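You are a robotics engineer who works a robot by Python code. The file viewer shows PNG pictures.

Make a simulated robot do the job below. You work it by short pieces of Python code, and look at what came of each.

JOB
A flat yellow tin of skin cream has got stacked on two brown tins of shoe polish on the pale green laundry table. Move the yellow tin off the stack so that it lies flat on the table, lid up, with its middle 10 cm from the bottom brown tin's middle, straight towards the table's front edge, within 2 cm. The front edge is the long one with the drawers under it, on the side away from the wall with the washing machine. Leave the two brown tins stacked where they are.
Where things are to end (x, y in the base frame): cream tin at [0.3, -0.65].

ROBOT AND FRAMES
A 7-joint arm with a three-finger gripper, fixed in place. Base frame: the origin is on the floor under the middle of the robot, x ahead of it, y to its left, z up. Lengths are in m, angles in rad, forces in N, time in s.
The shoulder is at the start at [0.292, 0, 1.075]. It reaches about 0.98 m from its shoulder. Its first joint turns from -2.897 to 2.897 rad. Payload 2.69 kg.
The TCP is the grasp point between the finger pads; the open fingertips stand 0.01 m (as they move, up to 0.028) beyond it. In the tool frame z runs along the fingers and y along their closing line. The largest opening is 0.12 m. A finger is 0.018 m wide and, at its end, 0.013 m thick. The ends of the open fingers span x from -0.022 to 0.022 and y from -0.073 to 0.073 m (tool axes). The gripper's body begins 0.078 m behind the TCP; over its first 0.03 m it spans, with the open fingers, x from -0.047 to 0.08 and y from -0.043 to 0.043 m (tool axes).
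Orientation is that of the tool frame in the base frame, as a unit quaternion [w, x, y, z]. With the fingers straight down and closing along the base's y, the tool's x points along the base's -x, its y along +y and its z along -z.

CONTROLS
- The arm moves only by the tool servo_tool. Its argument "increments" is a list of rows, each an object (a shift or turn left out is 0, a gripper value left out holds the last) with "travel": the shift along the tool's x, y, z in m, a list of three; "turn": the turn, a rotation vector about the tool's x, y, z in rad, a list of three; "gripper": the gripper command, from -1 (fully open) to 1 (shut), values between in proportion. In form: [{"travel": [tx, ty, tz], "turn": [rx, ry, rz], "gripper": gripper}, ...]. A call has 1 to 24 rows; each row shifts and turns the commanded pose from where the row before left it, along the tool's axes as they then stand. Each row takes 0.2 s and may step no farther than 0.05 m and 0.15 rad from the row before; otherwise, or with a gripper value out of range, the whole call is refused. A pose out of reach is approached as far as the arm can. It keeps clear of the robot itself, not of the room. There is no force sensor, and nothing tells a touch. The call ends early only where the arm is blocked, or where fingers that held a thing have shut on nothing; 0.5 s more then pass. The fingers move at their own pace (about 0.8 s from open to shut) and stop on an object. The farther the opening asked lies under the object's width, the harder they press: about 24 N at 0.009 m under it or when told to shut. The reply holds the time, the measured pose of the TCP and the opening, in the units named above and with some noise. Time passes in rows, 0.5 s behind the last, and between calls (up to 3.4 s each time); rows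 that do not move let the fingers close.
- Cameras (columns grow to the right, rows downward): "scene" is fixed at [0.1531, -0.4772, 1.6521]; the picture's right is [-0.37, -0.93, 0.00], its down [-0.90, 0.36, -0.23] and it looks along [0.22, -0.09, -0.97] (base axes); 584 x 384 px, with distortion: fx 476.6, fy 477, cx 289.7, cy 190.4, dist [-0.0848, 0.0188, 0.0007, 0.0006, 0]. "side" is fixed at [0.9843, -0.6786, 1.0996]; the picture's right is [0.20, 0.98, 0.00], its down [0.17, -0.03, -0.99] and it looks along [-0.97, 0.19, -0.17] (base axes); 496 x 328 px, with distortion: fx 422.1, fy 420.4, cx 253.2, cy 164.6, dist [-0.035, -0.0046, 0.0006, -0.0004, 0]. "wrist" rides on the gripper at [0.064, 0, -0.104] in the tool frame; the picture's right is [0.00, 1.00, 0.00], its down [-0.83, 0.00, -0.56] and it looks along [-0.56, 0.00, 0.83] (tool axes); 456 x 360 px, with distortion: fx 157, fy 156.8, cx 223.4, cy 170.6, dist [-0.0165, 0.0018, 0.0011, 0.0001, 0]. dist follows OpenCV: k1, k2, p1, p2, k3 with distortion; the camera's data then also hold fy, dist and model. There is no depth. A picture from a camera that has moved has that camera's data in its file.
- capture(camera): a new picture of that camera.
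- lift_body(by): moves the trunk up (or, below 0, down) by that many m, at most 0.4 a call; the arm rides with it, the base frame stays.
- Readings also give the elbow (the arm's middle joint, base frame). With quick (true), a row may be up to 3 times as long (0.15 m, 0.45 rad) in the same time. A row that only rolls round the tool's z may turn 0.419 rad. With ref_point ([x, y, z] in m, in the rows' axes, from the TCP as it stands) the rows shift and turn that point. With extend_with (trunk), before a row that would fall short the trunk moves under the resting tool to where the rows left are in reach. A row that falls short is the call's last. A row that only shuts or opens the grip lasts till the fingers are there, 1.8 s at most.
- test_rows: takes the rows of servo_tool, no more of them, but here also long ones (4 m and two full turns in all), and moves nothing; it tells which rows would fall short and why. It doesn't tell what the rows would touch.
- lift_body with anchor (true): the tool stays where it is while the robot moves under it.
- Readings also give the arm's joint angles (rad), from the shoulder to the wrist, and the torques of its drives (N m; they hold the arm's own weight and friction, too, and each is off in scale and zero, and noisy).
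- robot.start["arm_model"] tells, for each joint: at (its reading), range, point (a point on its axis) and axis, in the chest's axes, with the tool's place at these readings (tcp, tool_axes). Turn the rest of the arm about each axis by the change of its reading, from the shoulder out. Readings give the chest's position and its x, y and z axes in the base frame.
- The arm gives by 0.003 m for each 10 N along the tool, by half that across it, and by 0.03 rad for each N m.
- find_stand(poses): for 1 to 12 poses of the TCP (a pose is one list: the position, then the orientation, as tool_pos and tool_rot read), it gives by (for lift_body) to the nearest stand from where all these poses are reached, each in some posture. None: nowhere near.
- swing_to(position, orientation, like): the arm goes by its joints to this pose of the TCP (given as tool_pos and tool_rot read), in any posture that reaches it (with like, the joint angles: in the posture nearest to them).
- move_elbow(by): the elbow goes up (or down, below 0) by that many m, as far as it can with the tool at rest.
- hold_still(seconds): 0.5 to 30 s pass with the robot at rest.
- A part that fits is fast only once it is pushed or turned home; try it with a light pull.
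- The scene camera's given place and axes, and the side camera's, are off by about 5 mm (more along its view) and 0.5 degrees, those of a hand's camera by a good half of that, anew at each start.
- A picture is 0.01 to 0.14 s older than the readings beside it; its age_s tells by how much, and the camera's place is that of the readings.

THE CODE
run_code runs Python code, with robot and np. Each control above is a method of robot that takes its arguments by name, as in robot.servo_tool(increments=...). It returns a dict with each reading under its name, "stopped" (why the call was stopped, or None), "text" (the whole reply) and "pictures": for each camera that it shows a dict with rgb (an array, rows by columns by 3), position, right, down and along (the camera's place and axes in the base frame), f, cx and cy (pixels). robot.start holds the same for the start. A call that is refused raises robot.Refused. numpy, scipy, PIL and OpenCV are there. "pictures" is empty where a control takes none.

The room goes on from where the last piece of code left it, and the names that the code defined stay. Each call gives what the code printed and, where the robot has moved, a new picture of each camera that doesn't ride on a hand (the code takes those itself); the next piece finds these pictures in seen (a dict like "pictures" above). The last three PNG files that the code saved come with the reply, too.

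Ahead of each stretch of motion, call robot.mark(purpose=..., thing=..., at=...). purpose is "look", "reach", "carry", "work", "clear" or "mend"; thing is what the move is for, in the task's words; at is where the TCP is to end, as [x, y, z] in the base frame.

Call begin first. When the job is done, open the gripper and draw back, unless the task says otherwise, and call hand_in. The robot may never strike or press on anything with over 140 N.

Request:
begin()

```text
The code runs in /workdir/runs/start0.
time: 0.0
tool_pos: [0.4141, -0.3467, 0.9985]
tool_rot: [0.0, 0.0, 1.0, 0.0]
opening: 0.12
joint angles: [1.122, 0.148, -0.12, 2.218, 0.026, 0.777, -1.26]
joint torques: [0.15, -13.12, 0.36, -6.71, -0.1, 0.03, -0.01]
elbow: [0.3302, -0.0874, 1.4562]
trunk travel left (down, up): [-0.371, 0.215]
chest position: [0.2926, -0.0005, 1.0723]
chest axes: [[1.0, 0.0, -0.0007], [0.0, 1.0, 0.0004], [0.0007, -0.0004, 1.0]]
at 0 s; pictures: scene, side
```

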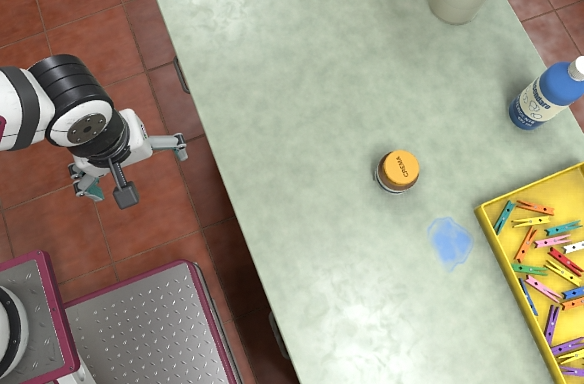

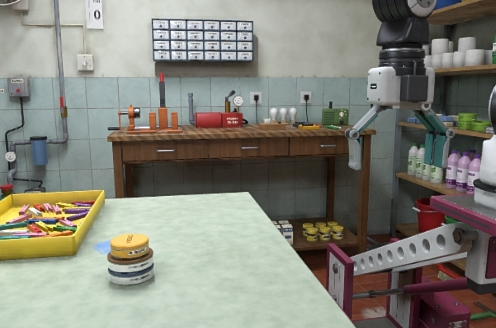

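```python
from PIL import Image
import cv2
S=robot.start
print(S.keys())
print({k:v for k,v in S.items() if k not in('pictures',)})
P=S['pictures']
for c in P: print(c,{k:v for k,v in P[c].items() if k!='rgb'})
def crop(p,box,s,name):
    im=Image.fromarray(p['rgb']).crop(box); im=im.resize((im.width*s,im.height*s),Image.BICUBIC); im.save(name)
crop(P['scene'],(360,135,440,210),12,'a.png')
crop(P['side'],(90,220,170,295),12,'b.png')
crop(P['scene'],(0,0,584,384),2,'c.png')
```

```text
dict_keys(['stopped', 'text', 'time', 'tool_pos', 'tool_rot', 'opening', 'joint angles', 'joint torques', 'elbow', 'trunk travel left (down, up)', 'chest position', 'chest axes', 'pictures', 'arm_model'])
{'stopped': None, 'text': 'time: 0.0\ntool_pos: [0.4141, -0.3467, 0.9985]\ntool_rot: [0.0, 0.0, 1.0, 0.0]\nopening: 0.12\njoint angles: [1.122, 0.148, -0.12, 2.218, 0.026, 0.777, -1.26]\njoint torques: [0.15, -13.12, 0.36, -6.71, -0.1, 0.03, -0.01]\nelbow: [0.3302, -0.0874, 1.4562]\ntrunk travel left (down, up): [-0.371, 0.215]\nchest position: [0.2926, -0.0005, 1.0723]\nchest axes: [[1.0, 0.0, -0.0007], [0.0, 1.0, 0.0004], [0.0007, -0.0004, 1.0]]', 'time': 0.0, 'tool_pos': [0.4141, -0.3467, 0.9985], 'tool_rot': [0.0, 0.0, 1.0, 0.0], 'opening': 0.12, 'joint angles': [1.122, 0.148, -0.12, 2.218, 0.026, 0.777, -1.26], 'joint torques': [0.15, -13.12, 0.36, -6.71, -0.1, 0.03, -0.01], 'elbow': [0.3302, -0.0874, 1.4562], 'trunk travel left (down, up)': [-0.371, 0.215], 'chest position': [0.2926, -0.0005, 1.0723], 'chest axes': [[1.0, 0.0, -0.0007], [0.0, 1.0, 0.0004], [0.0007, -0.0004, 1.0]], 'arm_model': {'at': [1.12172, 0.148, -0.12095, 2.21796, 0.02548, 0.77685, -1.2596], 'range': [[-2.86234, 2.86234], [-1.46608, 2.05949], [-2.56563, 2.56563], [0.03491, 2.56563], [-2.86234, 2.86234], [-2.00713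, 2.00713], [-3.00197, 3.00197]], 'point': [[-0.0006, 0.0004, -0.1564], [-0.0008, 0.0004, 0.0014], [0.0067, -0.0152, 0.1178], [0.0363, -0.0877, 0.3838], [0.0696, -0.1878, 0.3315], [0.1205, -0.3457, 0.1629], [0.1206, -0.3457, 0.0929]], 'axis': [[0.0007, -0.0004, -1.0], [0.9009, 0.4341, 0.0005], [0.0633, -0.1325, 0.9892], [0.9461, 0.3235, -0.0172], [0.2153, -0.6676, -0.7127], [0.9519, 0.3063, 0.0006], [0.0008, -0.0004, -1.0]], 'slides': [False, False, False, False, False, False, False], 'tcp': [0.1207, -0.3458, -0.0725], 'tool_axes': [[-1.0, -0.0001, -0.0008], [-0.0001, 1.0, -0.0004], [0.0008, -0.0004, -1.0]]}}
scene {'position': array([ 0.1531, -0.4772,  1.6521]), 'right': array([-0.3727, -0.928 ,  0.    ]), 'down': array([-0.9027,  0.3625, -0.2318]), 'along': array([ 0.2151, -0.0864, -0.9728]), 'f': 476.6, 'cx': 289.7, 'cy': 190.4, 'fy': 477.0, 'dist': array([-0.0848,  0.0188,  0.0007,  0.0006,  0.    ]), 'model': 'radial', 'age_s': 0.04}
wrist {'position': array([ 0.349 , -0.3461,  1.1016]), 'right': array([-5.3e-03,  1.0e+00, -1.0e-04]), 'down': array([0.8316, 0.0045, 0.5554]), 'along': array([ 0.5554,  0.0029, -0.8316]), 'f': 157.0, 'cx': 223.4, 'cy': 170.6, 'fy': 156.8, 'dist': array([-0.0165,  0.0018,  0.0011,  0.0001,  0.    ]), 'model': 'radial', 'age_s': 0.019}
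side {'position': array([ 0.9843, -0.6786,  1.0996]), 'right': array([0.1958, 0.9806, 0.    ]), 'down': array([ 0.1684, -0.0336, -0.9852]), 'along': array([-0.9661,  0.1929, -0.1717]), 'f': 422.1, 'cx': 253.2, 'cy': 164.6, 'fy': 420.4, 'dist': array([-0.035 , -0.0046,  0.0006, -0.0004,  0.    ]), 'model': 'radial', 'age_s': 0.034}
at 0 s; pictures: a.png, b.png, c.png
```

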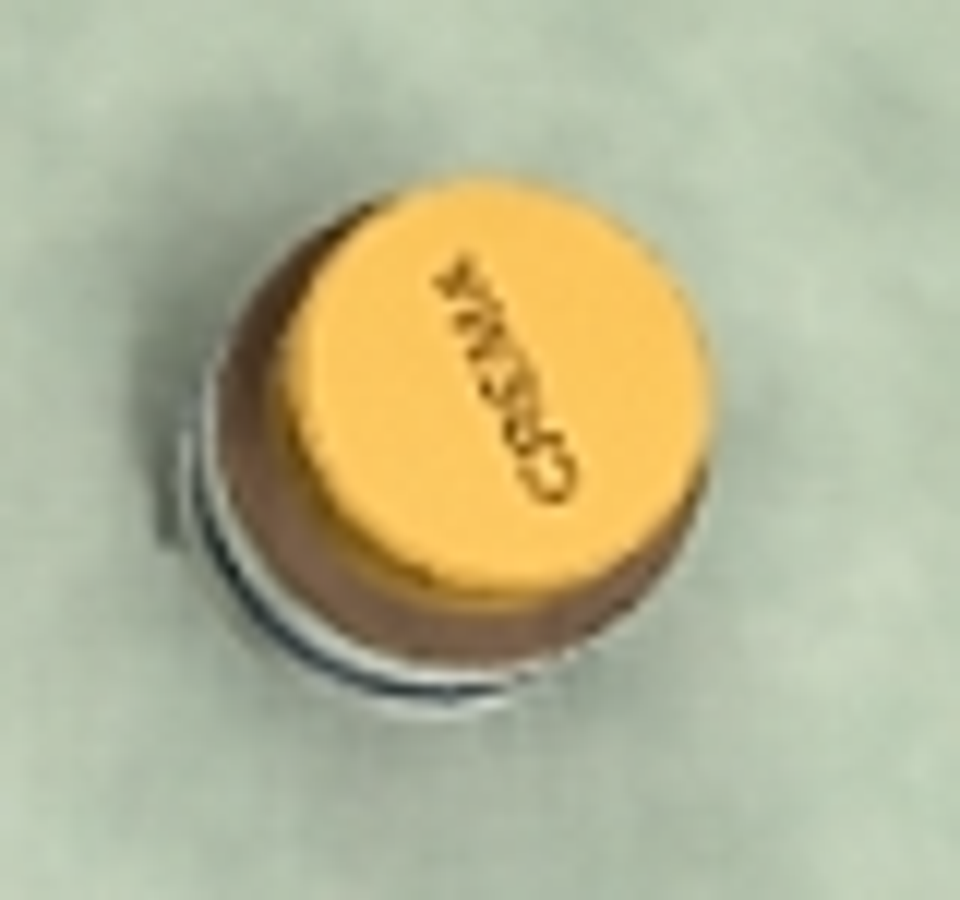

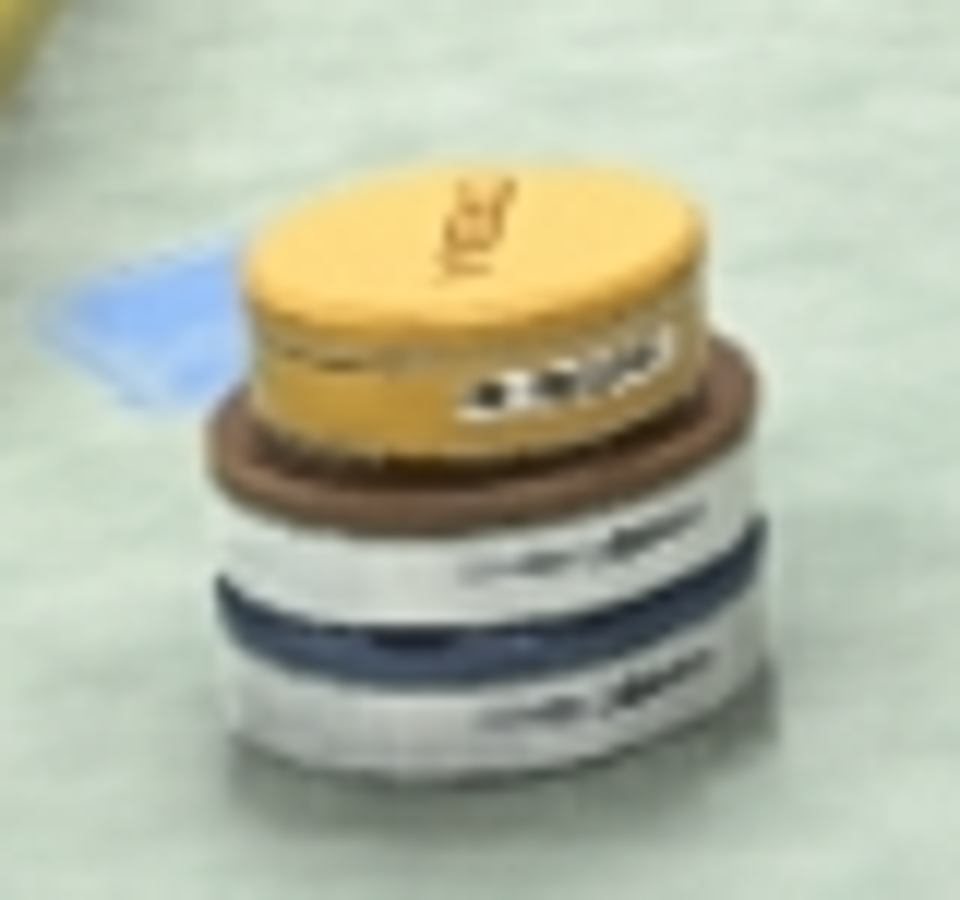

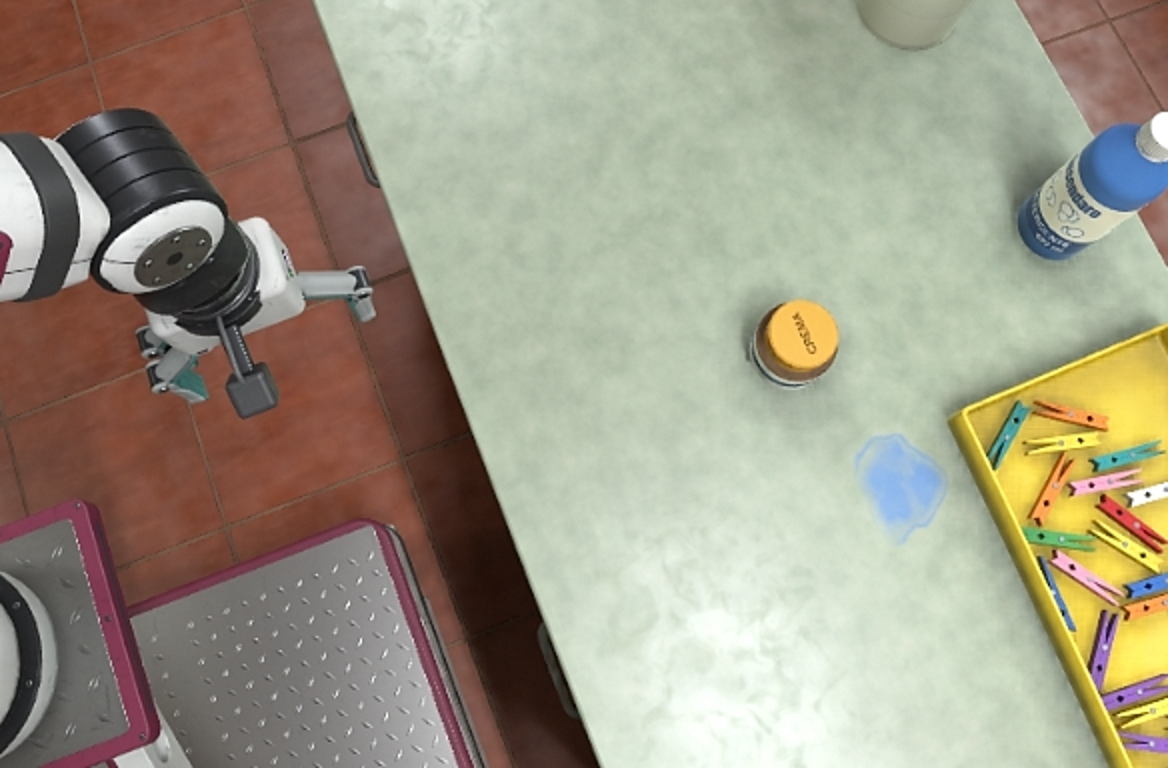

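```python
def K(p): return np.array([[p['f'],0,p['cx']],[0,p['fy'],p['cy']],[0,0,1.]])
def RR(p): return np.array([p['right'],p['down'],p['along']],float)
def ray(p,uv):
    n=cv2.undistortPoints(np.array([[uv]],float),K(p),np.array(p['dist'],float))[0,0]
    d=RR(p).T@np.array([n[0],n[1],1]); return np.array(p['position']),d/np.linalg.norm(d)
def proj(p,X):
    X=np.atleast_2d(X).astype(float); C=(X-p['position'])@RR(p).T
    return cv2.projectPoints(C,np.zeros(3),np.zeros(3),K(p),np.array(p['dist'],float))[0][:,0]
def onz(p,uv,z):
    o,d=ray(p,uv); return o+d*(z-o[2])/d[2]
def tri(*obs):
    A=np.zeros((3,3));b=np.zeros(3);rs=[ray(*o) for o in obs]
    for o,d in rs:
        M=np.eye(3)-np.outer(d,d);A+=M;b+=M@o
    X=np.linalg.solve(A,b); return X,[np.linalg.norm(np.cross(X-o,d)) for o,d in rs]
sc=lambda x,y:(360+x/12-.5,135+y/12-.5)
sd=lambda x,y:(90+x/12-.5,220+y/12-.5)
T,e=tri((P['scene'],sc(505,383)),(P['side'],sd(475,240)));print(T,e)
for a in [(295,383),(715,383),(505,175),(505,592)]: print(onz(P['scene'],sc(*a),T[2]))
o,d=ray(P['side'],sd(475,240)); D=np.linalg.norm(T-o);print(D)
h=d.copy();h[2]=0;h/=np.linalg.norm(h)
def onplane(uv,off):
    o,d=ray(P['side'],uv); return o+d*((T-o)@h-off)/(d@h)
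for n,a,off in [('yl',(243,275),0),('yr',(708,225),0),('bl',(207,440),0),('br',(760,385),0),('ytopfront',(480,318),.03),('ybotfront',(480,460),.03),('brownfront',(480,535),.036),('mid',(490,625),.036),('mid2',(490,685),.036),('bot',(495,778),.036),('botl',(222,700),0),('botr',(770,640),0)]:
    print(n,onplane(sd(*a),off))
crop(P['side'],(0,0,496,328),2,'c.png')
crop(P['wrist'],(0,0,456,360),2,'b.png')
```

```text
[ 0.29604332 -0.74721671  0.8579063 ] [np.float64(0.0025005210940812037), np.float64(0.00250052109408111)]
[ 0.30731139 -0.71607087  0.8579063 ]
[ 0.28451778 -0.77321213  0.8579063 ]
[ 0.32467955 -0.75808759  0.8579063 ]
[ 0.26757028 -0.73129566  0.8579063 ]
0.7326809331059838
yl [ 0.29941639 -0.77992141  0.85695538]
yr [ 0.29308362 -0.71851991  0.8577358 ]
bl [ 0.30003864 -0.78595463  0.83387754]
br [ 0.29246347 -0.71250698  0.83349348]
ytopfront [ 0.32611907 -0.74640814  0.85840975]
ybotfront [ 0.32622473 -0.74743268  0.8386558 ]
brownfront [ 0.33224839 -0.74735345  0.83059992]
mid [ 0.33218667 -0.74675497  0.81785408]
mid2 [ 0.33223244 -0.74719882  0.80941149]
bot [ 0.33223883 -0.74726077  0.79616081]
botl [ 0.30007739 -0.78633037  0.79590387]
botr [ 0.29249087 -0.71277266  0.79525694]
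at 0 s; pictures: c.png, b.png
```

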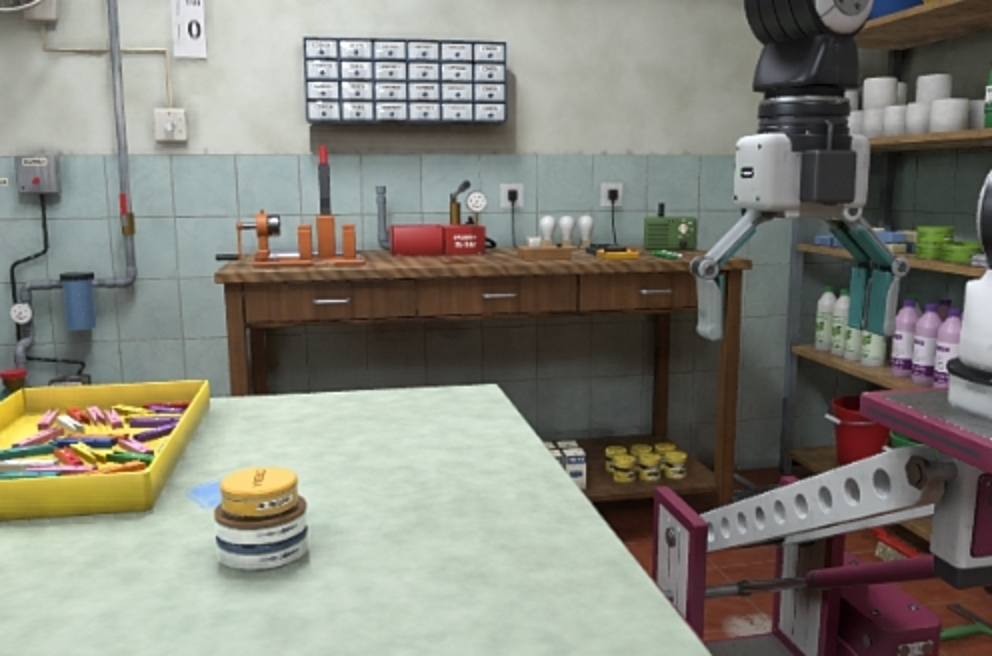

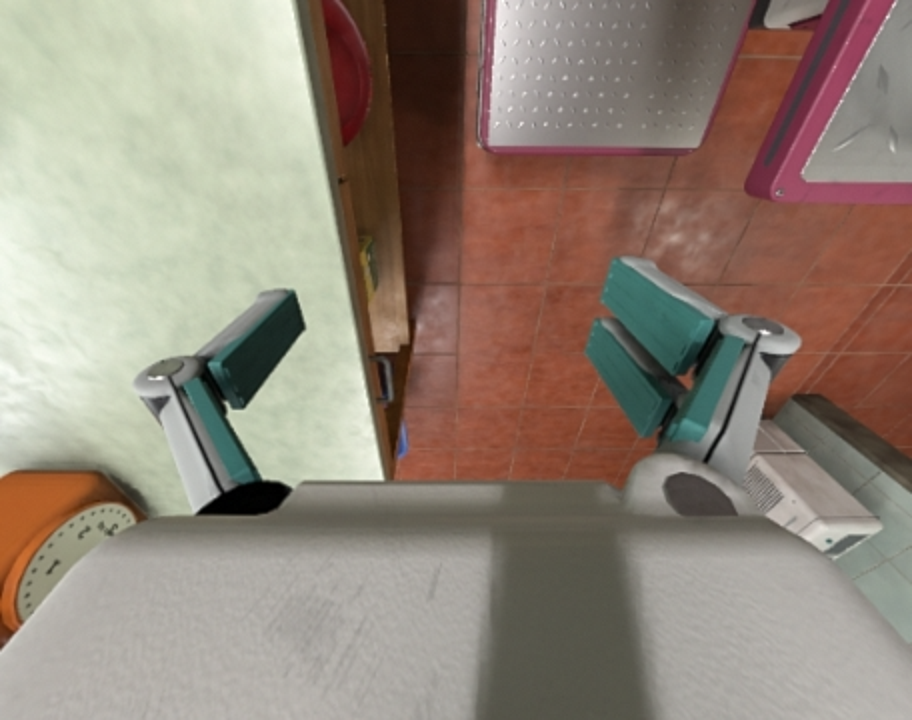

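```python
from scipy.spatial.transform import Rotation as Ro, Slerp
for uv in [(157,0),(205,133),(300,383)]: print('edge scene',onz(P['scene'],uv,.794))
for uv in [(248,192),(355,327)]: print('edge side',onz(P['side'],uv,.794))
def Rq(q): return Ro.from_quat([q[1],q[2],q[3],q[0]])
def rows_for(p0,R0,poses):
    rows=[];p=np.array(p0,float);R=R0
    for q,Rn,g in poses:
        r={'travel':R.inv().apply(np.array(q)-p).tolist(),'turn':(R.inv()*Rn).as_rotvec().tolist()}
        if g is not None: r['gripper']=float(g)
        rows.append(r);p=np.array(q,float);R=Rn
    return rows
R0=Rq(S['tool_rot']);p0=np.array(S['tool_pos'])
RG=R0*Ro.from_rotvec([0,0,np.pi/2]);print(RG.as_matrix().round(2))
pre=np.array([0.297,-0.748,0.915])
ease=lambda t:t*t*(3-2*t)
N=16;poses=[]
c=np.array([pre[0]+0.01,pre[1]+0.035,0.985])
ts=np.linspace(0,1,400)[:,None];B=(1-ts)**2*p0+2*ts*(1-ts)*c+ts**2*pre
L=np.r_[0,np.cumsum(np.linalg.norm(np.diff(B,axis=0),axis=1))]
for i in range(1,N+1):
    s=ease(i/N);q=np.array([np.interp(s*L[-1],L,B[:,k]) for k in range(3)])
    poses.append((q,R0*Ro.from_rotvec([0,0,s*np.pi/2]),-1+0.55*min(1,i/12)))
rows=rows_for(p0,R0,poses)
print(max(np.linalg.norm(r['travel']) for r in rows),max(np.linalg.norm(r['turn']) for r in rows))
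print(robot.test_rows(increments=rows)['text'])
more=rows_for(p0,R0,poses+[([.297,-.748,.865],RG,None),([.297,-.748,.89],RG,None),([.3,-.65,.89],RG,None),([.3,-.65,.82],RG,None)])
print(robot.test_rows(increments=more)['text'])
```

```text
edge scene [ 0.82650054 -0.44811352  0.794     ]
edge scene [ 0.50800457 -0.44501508  0.794     ]
edge scene [ 0.02269812 -0.44373106  0.794     ]
edge side [-0.25608497 -0.44720327  0.794     ]
edge side [ 0.51456957 -0.44833619  0.794     ]
[[-0.  1.  0.]
 [ 1.  0.  0.]
 [ 0.  0. -1.]]
0.04058070926061136 0.14649516524307887
would fall short: row 15 (row 15: the arm is stretched; short by 0.008 m and 0.017 rad; no clear posture reaches the last pose from here; it does with the tool turned by [-0.262, 0.0, 0.0] rad about the base axes; with extend_with the robot looks for a place from which the rows are in reach)
would fall short: row 15, 16, 17, 18 (row 15: the arm is stretched; short by 0.008 m and 0.017 rad; another posture of the arm reaches the last pose; with extend_with the robot looks for a place from which the rows are in reach)
at 0 s; pictures: scene, side
```

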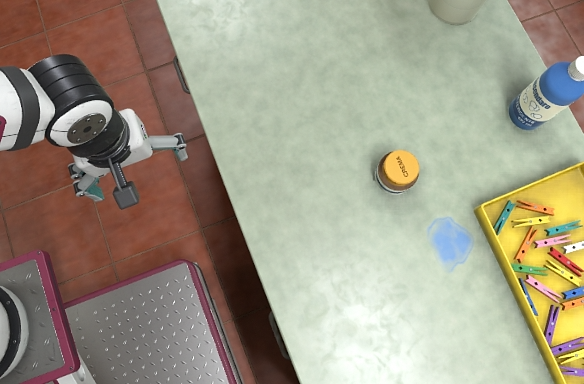

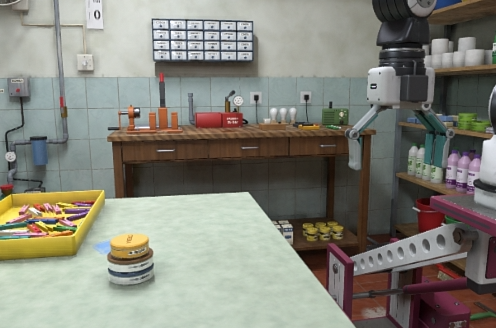

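```python
def plan(tilt,N=16):
    RG=Ro.from_rotvec([-tilt,0,0])*R0*Ro.from_rotvec([0,0,np.pi/2])
    zt=RG.apply([0,0,1])
    g=np.array([.297,-.748,.848])-zt*0.02
    pre=g-zt*0.045
    c=np.array([pre[0]+0.01,pre[1]+0.035,0.985])
    B=(1-ts)**2*p0+2*ts*(1-ts)*c+ts**2*pre
    L=np.r_[0,np.cumsum(np.linalg.norm(np.diff(B,axis=0),axis=1))]
    sl=Slerp([0,1],Ro.concatenate([R0,RG]));poses=[]
    for i in range(1,N+1):
        s=ease(i/N);q=np.array([np.interp(s*L[-1],L,B[:,k]) for k in range(3)])
        poses.append((q,sl(s),-1+0.55*min(1,i/8)))
    return poses,RG,g,pre
for t in (.06,.08,.1,.12):
    poses,RG,g,pre=plan(t)
    more=rows_for(p0,R0,poses+[(g,RG,None),(g+[0,0,.025],RG,None),(g+[0,.1,.025],RG,None),(g+[0,.1,-.045],RG,None)])
    print(t,g,pre,robot.test_rows(increments=more)['text'])
```

```text
0.06 [ 0.297      -0.74680072  0.86796401] [ 0.297      -0.74410234  0.91288304] every row is in reach
0.08 [ 0.297      -0.74640171  0.86793603] [ 0.297      -0.74280554  0.91279211] every row is in reach
0.1 [ 0.297      -0.74600333  0.86790008] [ 0.297      -0.74151083  0.91267527] every row is in reach
0.12 [ 0.297      -0.74560576  0.86785617] [ 0.297      -0.74021871  0.91253256] every row is in reach
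at 0 s; pictures: scene, side
```

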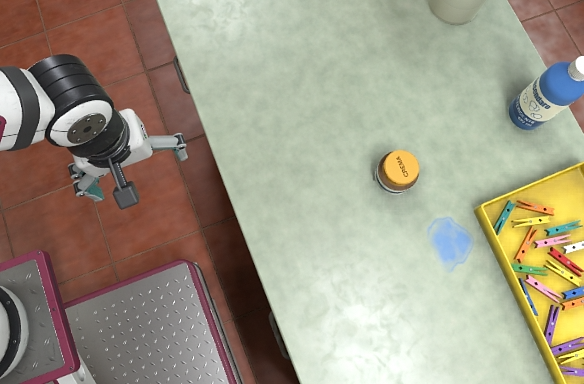

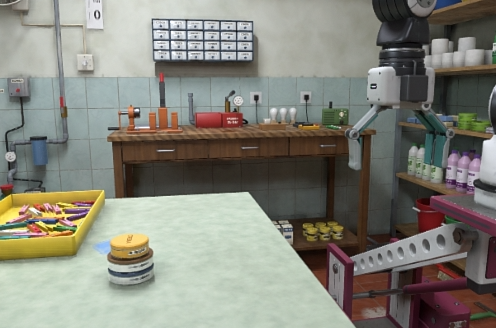

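```python
poses,RG,g,pre=plan(.08)
rows=rows_for(p0,R0,poses)
print(max(np.linalg.norm(r['turn']) for r in rows))
robot.mark(purpose='reach',thing='yellow cream tin',at=pre.tolist())
r=robot.servo_tool(increments=rows);print(r['text'],r['stopped'],r['pictures'].keys())
Q={c:robot.capture(camera=c)['pictures'][c] for c in('wrist','side','scene')}
crop(Q['wrist'],(78,60,378,260),4,'a.png')
crop(Q['side'],(70,140,200,300),7,'b.png')
print({k:v for k,v in Q['wrist'].items() if k!='rgb'})
```

```text
0.14664430449028626
time: 4.3
tool_pos: [0.297, -0.7426, 0.9151]
tool_rot: [0.026, 0.705, 0.708, -0.028]
opening: 0.0865
joint angles: [1.442, 1.185, -0.421, 0.644, 0.407, 1.283, -0.129]
joint torques: [-0.1, -31.11, -2.4, -8.05, -0.11, -0.08, 0.02]
elbow: [0.328, -0.3782, 1.1905]
joints allow a turn about the tool's z of: [3.316, -3.142]
trunk travel left (down, up): [-0.371, 0.215]
chest position: [0.2917, -0.0005, 1.0725]
chest axes: [[1.0, 0.0, -0.0006], [0.0, 1.0, 0.0012], [0.0006, -0.0012, 1.0]] None dict_keys([])
{'position': array([ 0.2954, -0.67  ,  1.0144]), 'right': array([ 1.    ,  0.0078, -0.0031]), 'down': array([ 0.008 , -0.7851,  0.6193]), 'along': array([ 0.0024, -0.6193, -0.7851]), 'f': 157.0, 'cx': 223.4, 'cy': 170.6, 'fy': 156.8, 'dist': array([-0.0165,  0.0018,  0.0011,  0.0001,  0.    ]), 'model': 'radial', 'age_s': 0.023}
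at 4 s; pictures: scene, side, a.png, b.png
```

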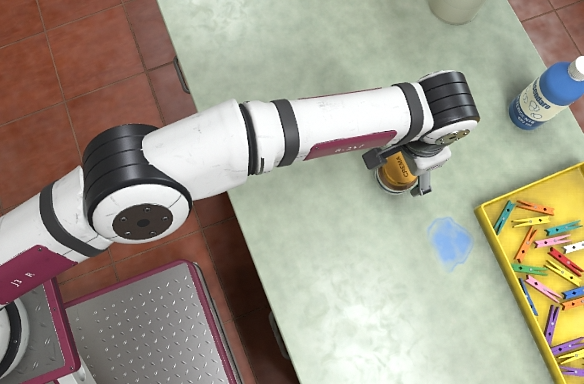

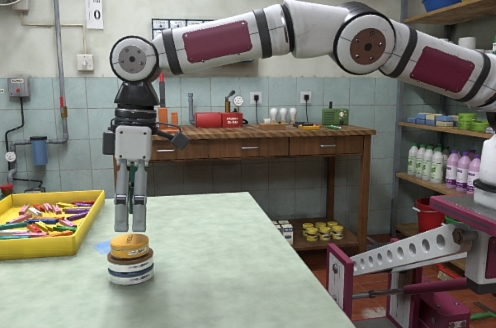

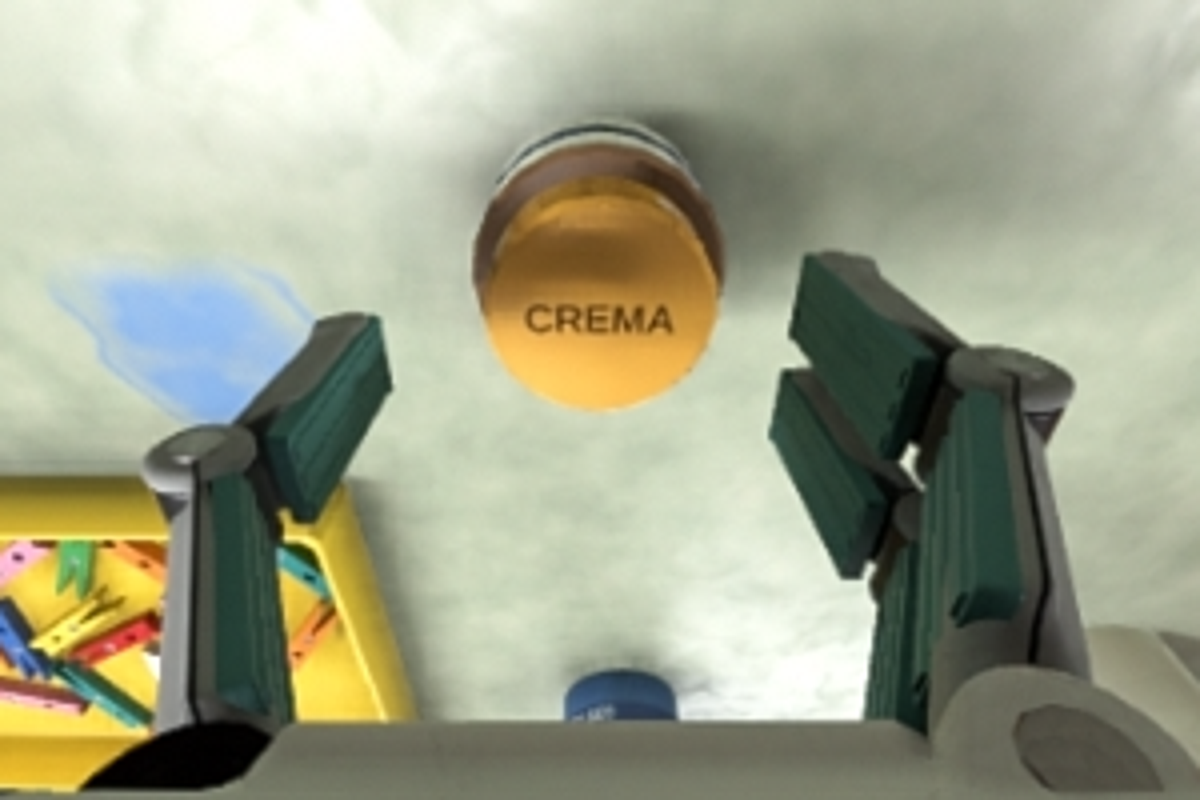

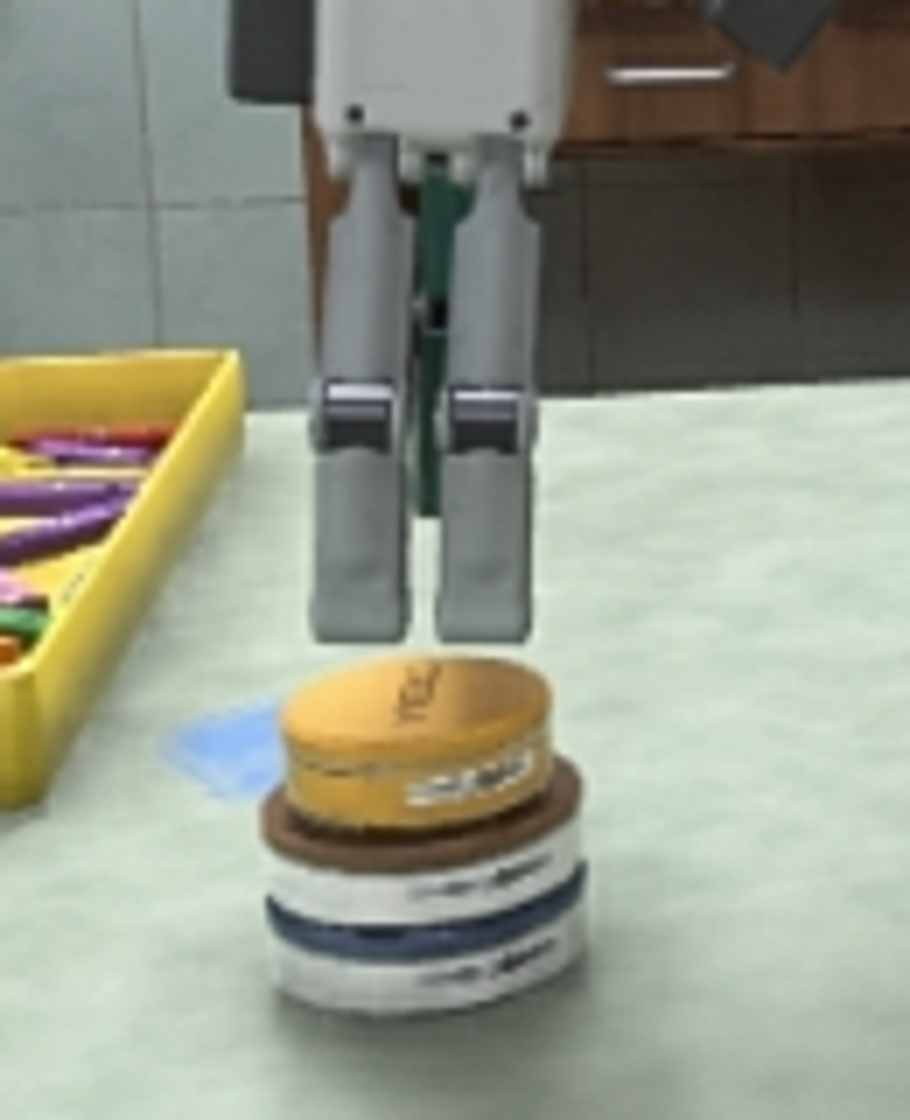

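```python
w=lambda x,y:(78+x/4-.5,60+y/4-.5)
s2=lambda x,y:(70+x/7-.5,140+y/7-.5)
def onx(p,uv,x):
    o,d=ray(p,uv); return o+d*(x-o[0])/d[0]
pt=np.array(r['tool_pos']);Rt=Rq(r['tool_rot'])
for a in [(312,642),(422,642),(532,642)]: 
    X=onx(Q['side'],s2(*a),.350);print('tip side',X,Rt.inv().apply(X-pt))
X=onx(Q['side'],s2(428,517),.2537);print('far tip',X,Rt.inv().apply(X-pt))
# wrist: pad corners on the planes y_tool=+-opening/2
for a,sg in [((380,316),-1),((393,388),-1),((806,255),1),((789,335),1),((781,371),1),((768,435),1)]:
    o,d=ray(Q['wrist'],w(*a));o=Rt.inv().apply(o-pt);d=Rt.inv().apply(d)
    print(sg,(o+d*(sg*.0433-o[1])/d[1]).round(4),(o+d*(.022-o[2])/d[2]).round(4))
from scipy.optimize import least_squares
rim=[(484,305),(495,355),(530,392),(600,411),(665,390),(705,345),(718,300),(700,243),(660,205),(603,193),(545,207),(503,248)]
for z in (.854,.858,.862):
    X=np.array([onz(Q['wrist'],w(*a),z) for a in rim])
    f=least_squares(lambda v:np.linalg.norm(X[:,:2]-v[:2],axis=1)-v[2],[.3,-.75,.03]);print(z,f.x,np.abs(f.fun).max(),onz(Q['wrist'],w(600,319),z))
print(tri((Q['wrist'],w(600,317)),(P['side'],sd(475,240))))
for x in(.297,.301):
  print(x,onx(P['side'],sd(475,240),x),onx(P['side'],sd(483,412),x),onx(P['side'],sd(495,778),x+.036))
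```

```text
tip side [ 0.35       -0.76515433  0.89214406] [-0.0209669   0.05297473  0.02446917]
tip side [ 0.35       -0.74231247  0.89068812] [0.00191924 0.05307346 0.02417741]
tip side [ 0.35       -0.71918673  0.88920375] [0.02509059 0.05317345 0.02389231]
far tip [ 0.2537     -0.74890943  0.8911959 ] [-0.00427845 -0.04325406  0.02443124]
-1 [ 0.0148 -0.0433  0.0172] [ 0.0128 -0.0449  0.022 ]
-1 [-0.002  -0.0433  0.017 ] [-0.0047 -0.045   0.022 ]
1 [0.0265 0.0433 0.0212] [0.0263 0.0436 0.022 ]
1 [0.0088 0.0433 0.0218] [0.0087 0.0434 0.022 ]
1 [-0.0002  0.0433  0.0224] [-0.      0.0432  0.022 ]
1 [-0.0176  0.0433  0.0225] [-0.0173  0.0431  0.022 ]
0.854 [ 0.30004412 -0.75005167  0.03278701] 0.0008901675414432347 [ 0.30015252 -0.75149393  0.854     ]
0.858 [ 0.2999283  -0.74805537  0.03196938] 0.0008679698391811722 [ 0.300034   -0.74946167  0.858     ]
0.862 [ 0.29981249 -0.74605906  0.03115175] 0.0008457701788125091 [ 0.29991548 -0.7474294   0.862     ]
(array([ 0.2999354 , -0.7486417 ,  0.85978464]), [np.float64(0.0006118905857807478), np.float64(0.0006118905857808552)])
0.297 [ 0.297      -0.74948606  0.85904509] [ 0.297      -0.74972153  0.83405026] [ 0.333      -0.74718062  0.79651502]
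0.301 [ 0.301      -0.74907351  0.86044508] [ 0.301      -0.74930761  0.83559573] [ 0.337      -0.74675943  0.79837644]
at 4 s; pictures: none, as the robot has not moved
```

```python
g=np.array([.3005,-.7492,.870])
poses=[]
for i in range(1,6):
    s=ease(i/5);sx=ease(min(1,i/3))
    poses.append((np.r_[pt[:2]+(g-pt)[:2]*sx,pt[2]+(g[2]-pt[2])*s],Rt,None))
rows=rows_for(pt,Rt,poses)
t=robot.test_rows(increments=rows)['text'];print(t)
if 'every row' in t:
    robot.mark(purpose='reach',thing='yellow cream tin',at=g.tolist())
    r=robot.servo_tool(increments=rows);print(r['text'],r['stopped'])
def look(box=(70,170,230,300)):
    Q={c:robot.capture(camera=c)['pictures'][c] for c in('wrist','side','scene')}
    crop(Q['wrist'],(78,40,378,260),4,'a.png')
    crop(Q['side'],box,7,'b.png');return Q
Q=look()
```

```text
every row is in reach
time: 5.6
tool_pos: [0.2993, -0.7492, 0.8701]
tool_rot: [0.026, 0.706, 0.707, -0.027]
opening: 0.0865
joint angles: [1.45, 1.269, -0.408, 0.595, 0.41, 1.246, -0.117]
joint torques: [-0.28, -32.9, -1.6, -7.95, -0.03, -0.26, -0.06]
elbow: [0.3211, -0.3818, 1.1601]
joints allow a turn about the tool's z of: [3.142, -3.142]
trunk travel left (down, up): [-0.371, 0.215]
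chest position: [0.2917, -0.0006, 1.0725]
chest axes: [[1.0, 0.0, -0.0007], [0.0, 1.0, 0.0014], [0.0007, -0.0014, 1.0]] None
at 6 s; pictures: scene, side, a.png, b.png
```

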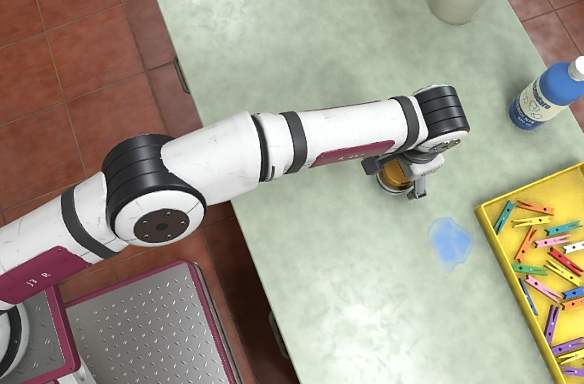

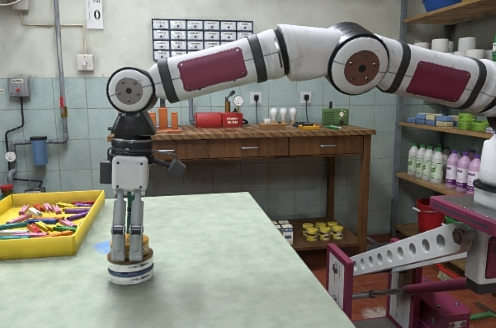

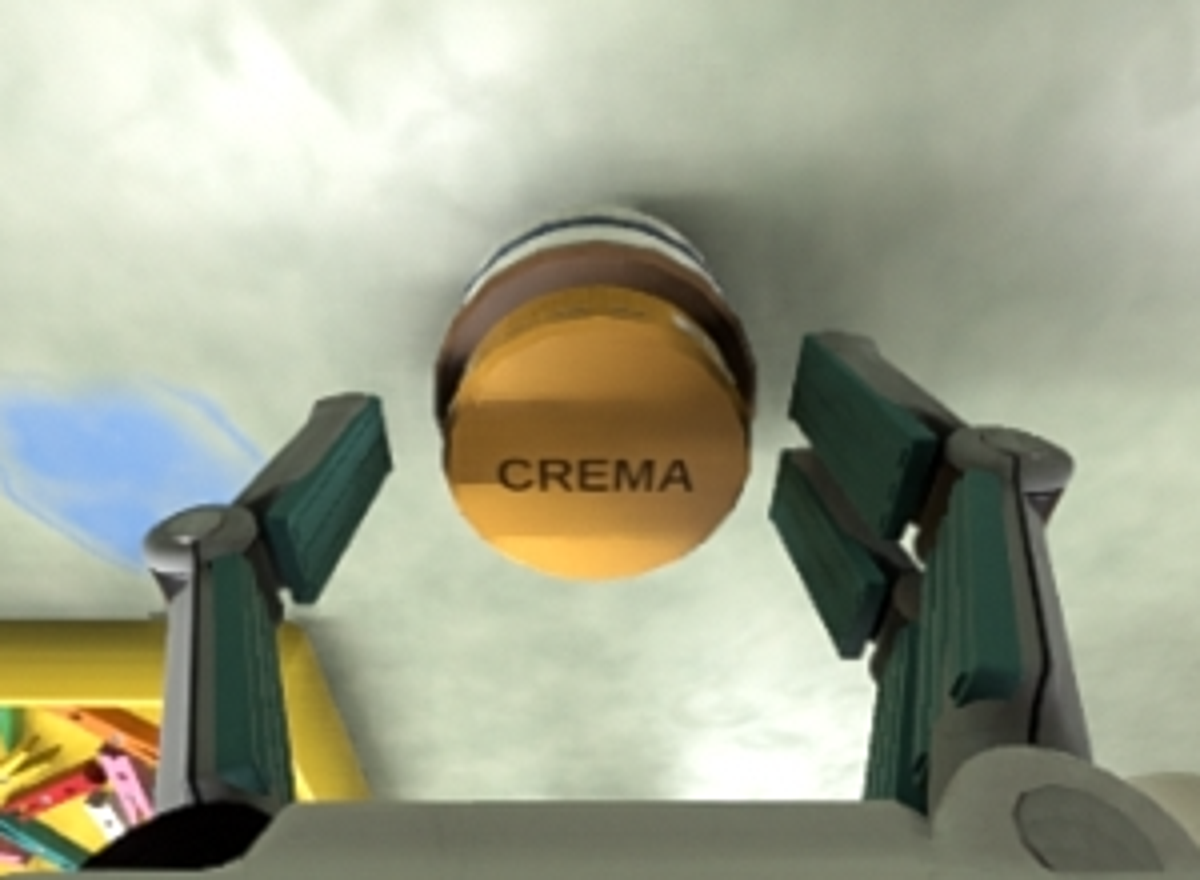

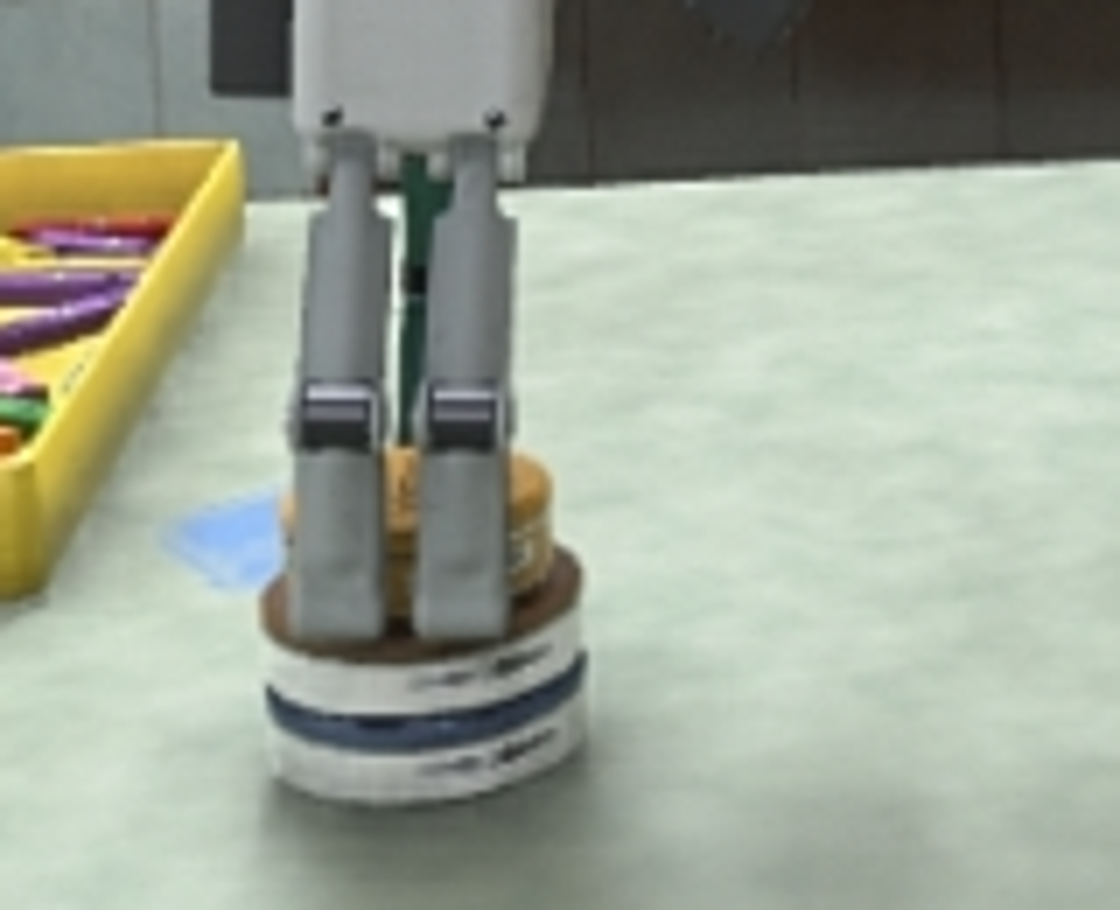

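```python
r=robot.servo_tool(increments=[{'travel':[0,.0012,0],'gripper':-.2},{'gripper':.15}]);print(r['text'],r['stopped'])
Q=look()
```

```text
time: 6.3
tool_pos: [0.3012, -0.7493, 0.8698]
tool_rot: [0.026, 0.706, 0.707, -0.028]
opening: 0.0617
joint angles: [1.45, 1.272, -0.408, 0.585, 0.41, 1.251, -0.112]
joint torques: [1.12, -31.55, -1.8, -8.08, -0.15, -0.03, -0.04]
elbow: [0.3239, -0.3835, 1.1589]
joints allow a turn about the tool's z of: [3.142, -3.142]
trunk travel left (down, up): [-0.371, 0.215]
chest position: [0.2917, -0.0006, 1.0725]
chest axes: [[1.0, 0.0, -0.0007], [0.0, 1.0, 0.0013], [0.0007, -0.0013, 1.0]] None
at 6 s; pictures: scene, side, a.png, b.png
```

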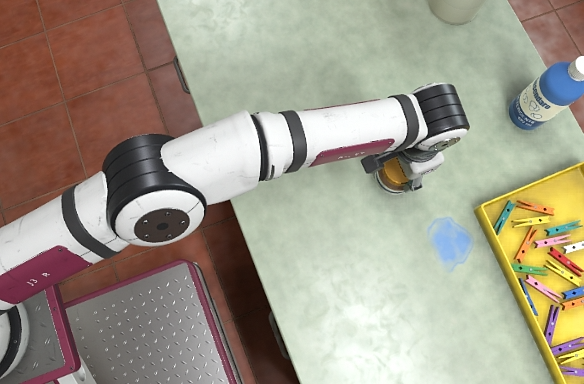

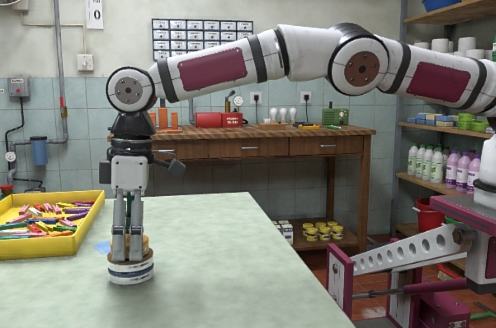

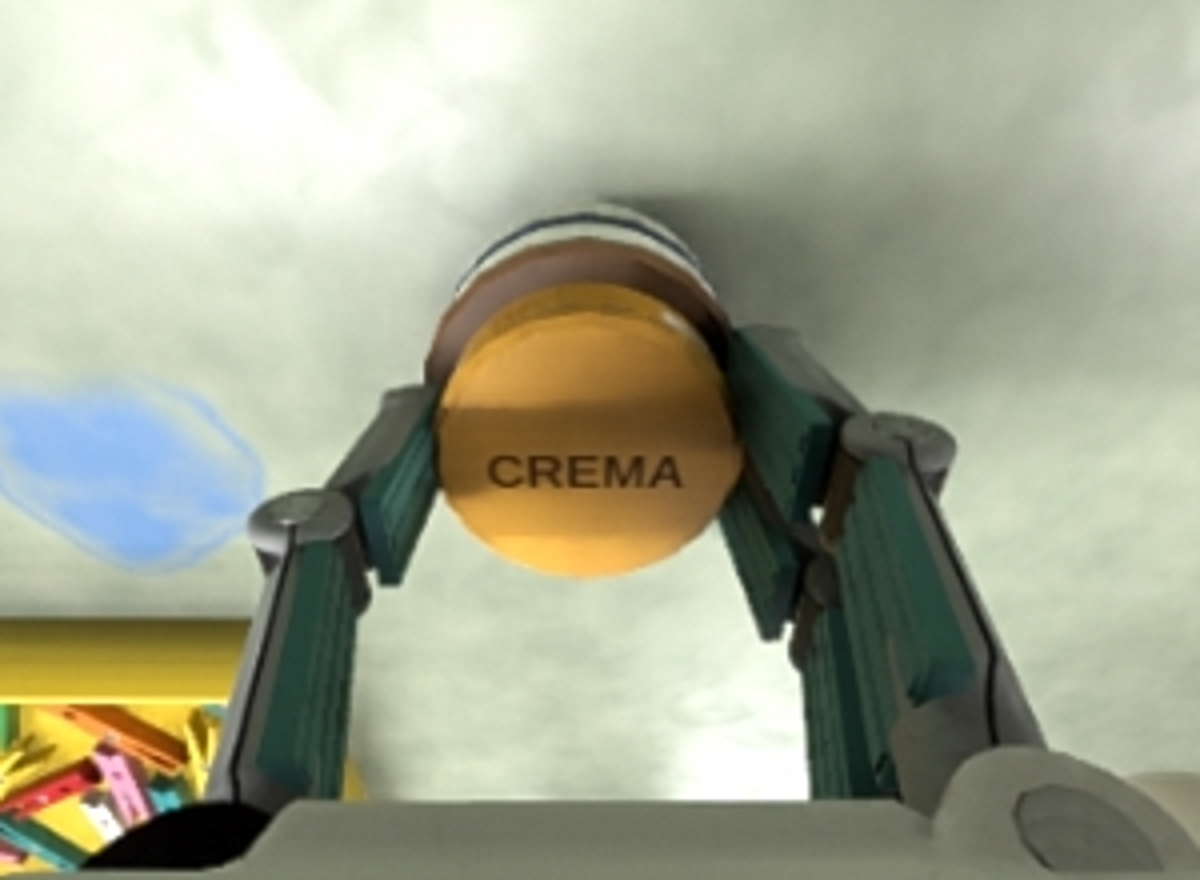

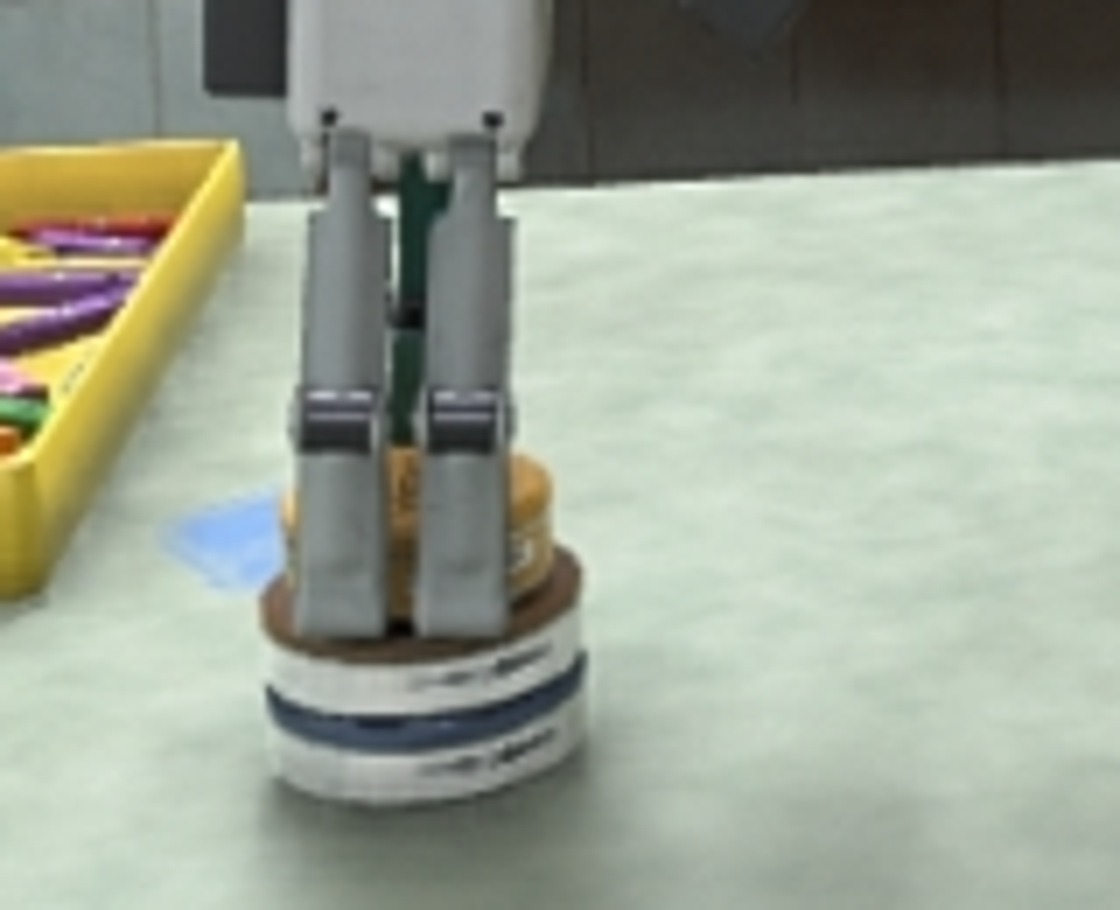

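```python
pt=np.array(r['tool_pos']);Rt=Rq(r['tool_rot']);pg=pt.copy()
off=[(0,.004),(.002,.013),(.008,.022),(.023,.028),(.046,.029),(.070,.026),(.088,.016),(.097,.001),(.1,-.015),(.1,-.028),(.1,-.036),(.1,-.040),(.1,-.0425)]
poses=[(pt+[-.0007*a/.1,a,b],Rt,None) for a,b in off]
rows=rows_for(pt,Rt,poses)
t=robot.test_rows(increments=rows)['text'];print(t)
if 'every row' in t:
    robot.mark(purpose='carry',thing='yellow cream tin',at=poses[-1][0].tolist())
    r=robot.servo_tool(increments=rows);print(r['text'],r['stopped'])
Q=look((90,180,230,305))
```

```text
every row is in reach
time: 8.4
tool_pos: [0.3003, -0.652, 0.8615]
tool_rot: [0.026, 0.706, 0.708, -0.028]
opening: 0.0504
joint angles: [1.335, 0.951, -0.391, 1.321, 0.415, 0.869, -0.255]
joint torques: [0.24, -28.34, -3.21, -7.54, -0.09, -0.06, 0.0]
elbow: [0.359, -0.3316, 1.2716]
joints allow a turn about the tool's z of: [3.665, -3.491]
trunk travel left (down, up): [-0.371, 0.215]
chest position: [0.2917, -0.0004, 1.0725]
chest axes: [[1.0, 0.0, -0.0007], [0.0, 1.0, 0.0012], [0.0007, -0.0012, 1.0]]
stopped in row 9: the held thing left the tool; the commanded pose is now the measured one stopped in row 9: the held thing left the tool; the commanded pose is now the measured one
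at 8 s; pictures: scene, side, a.png, b.png
```

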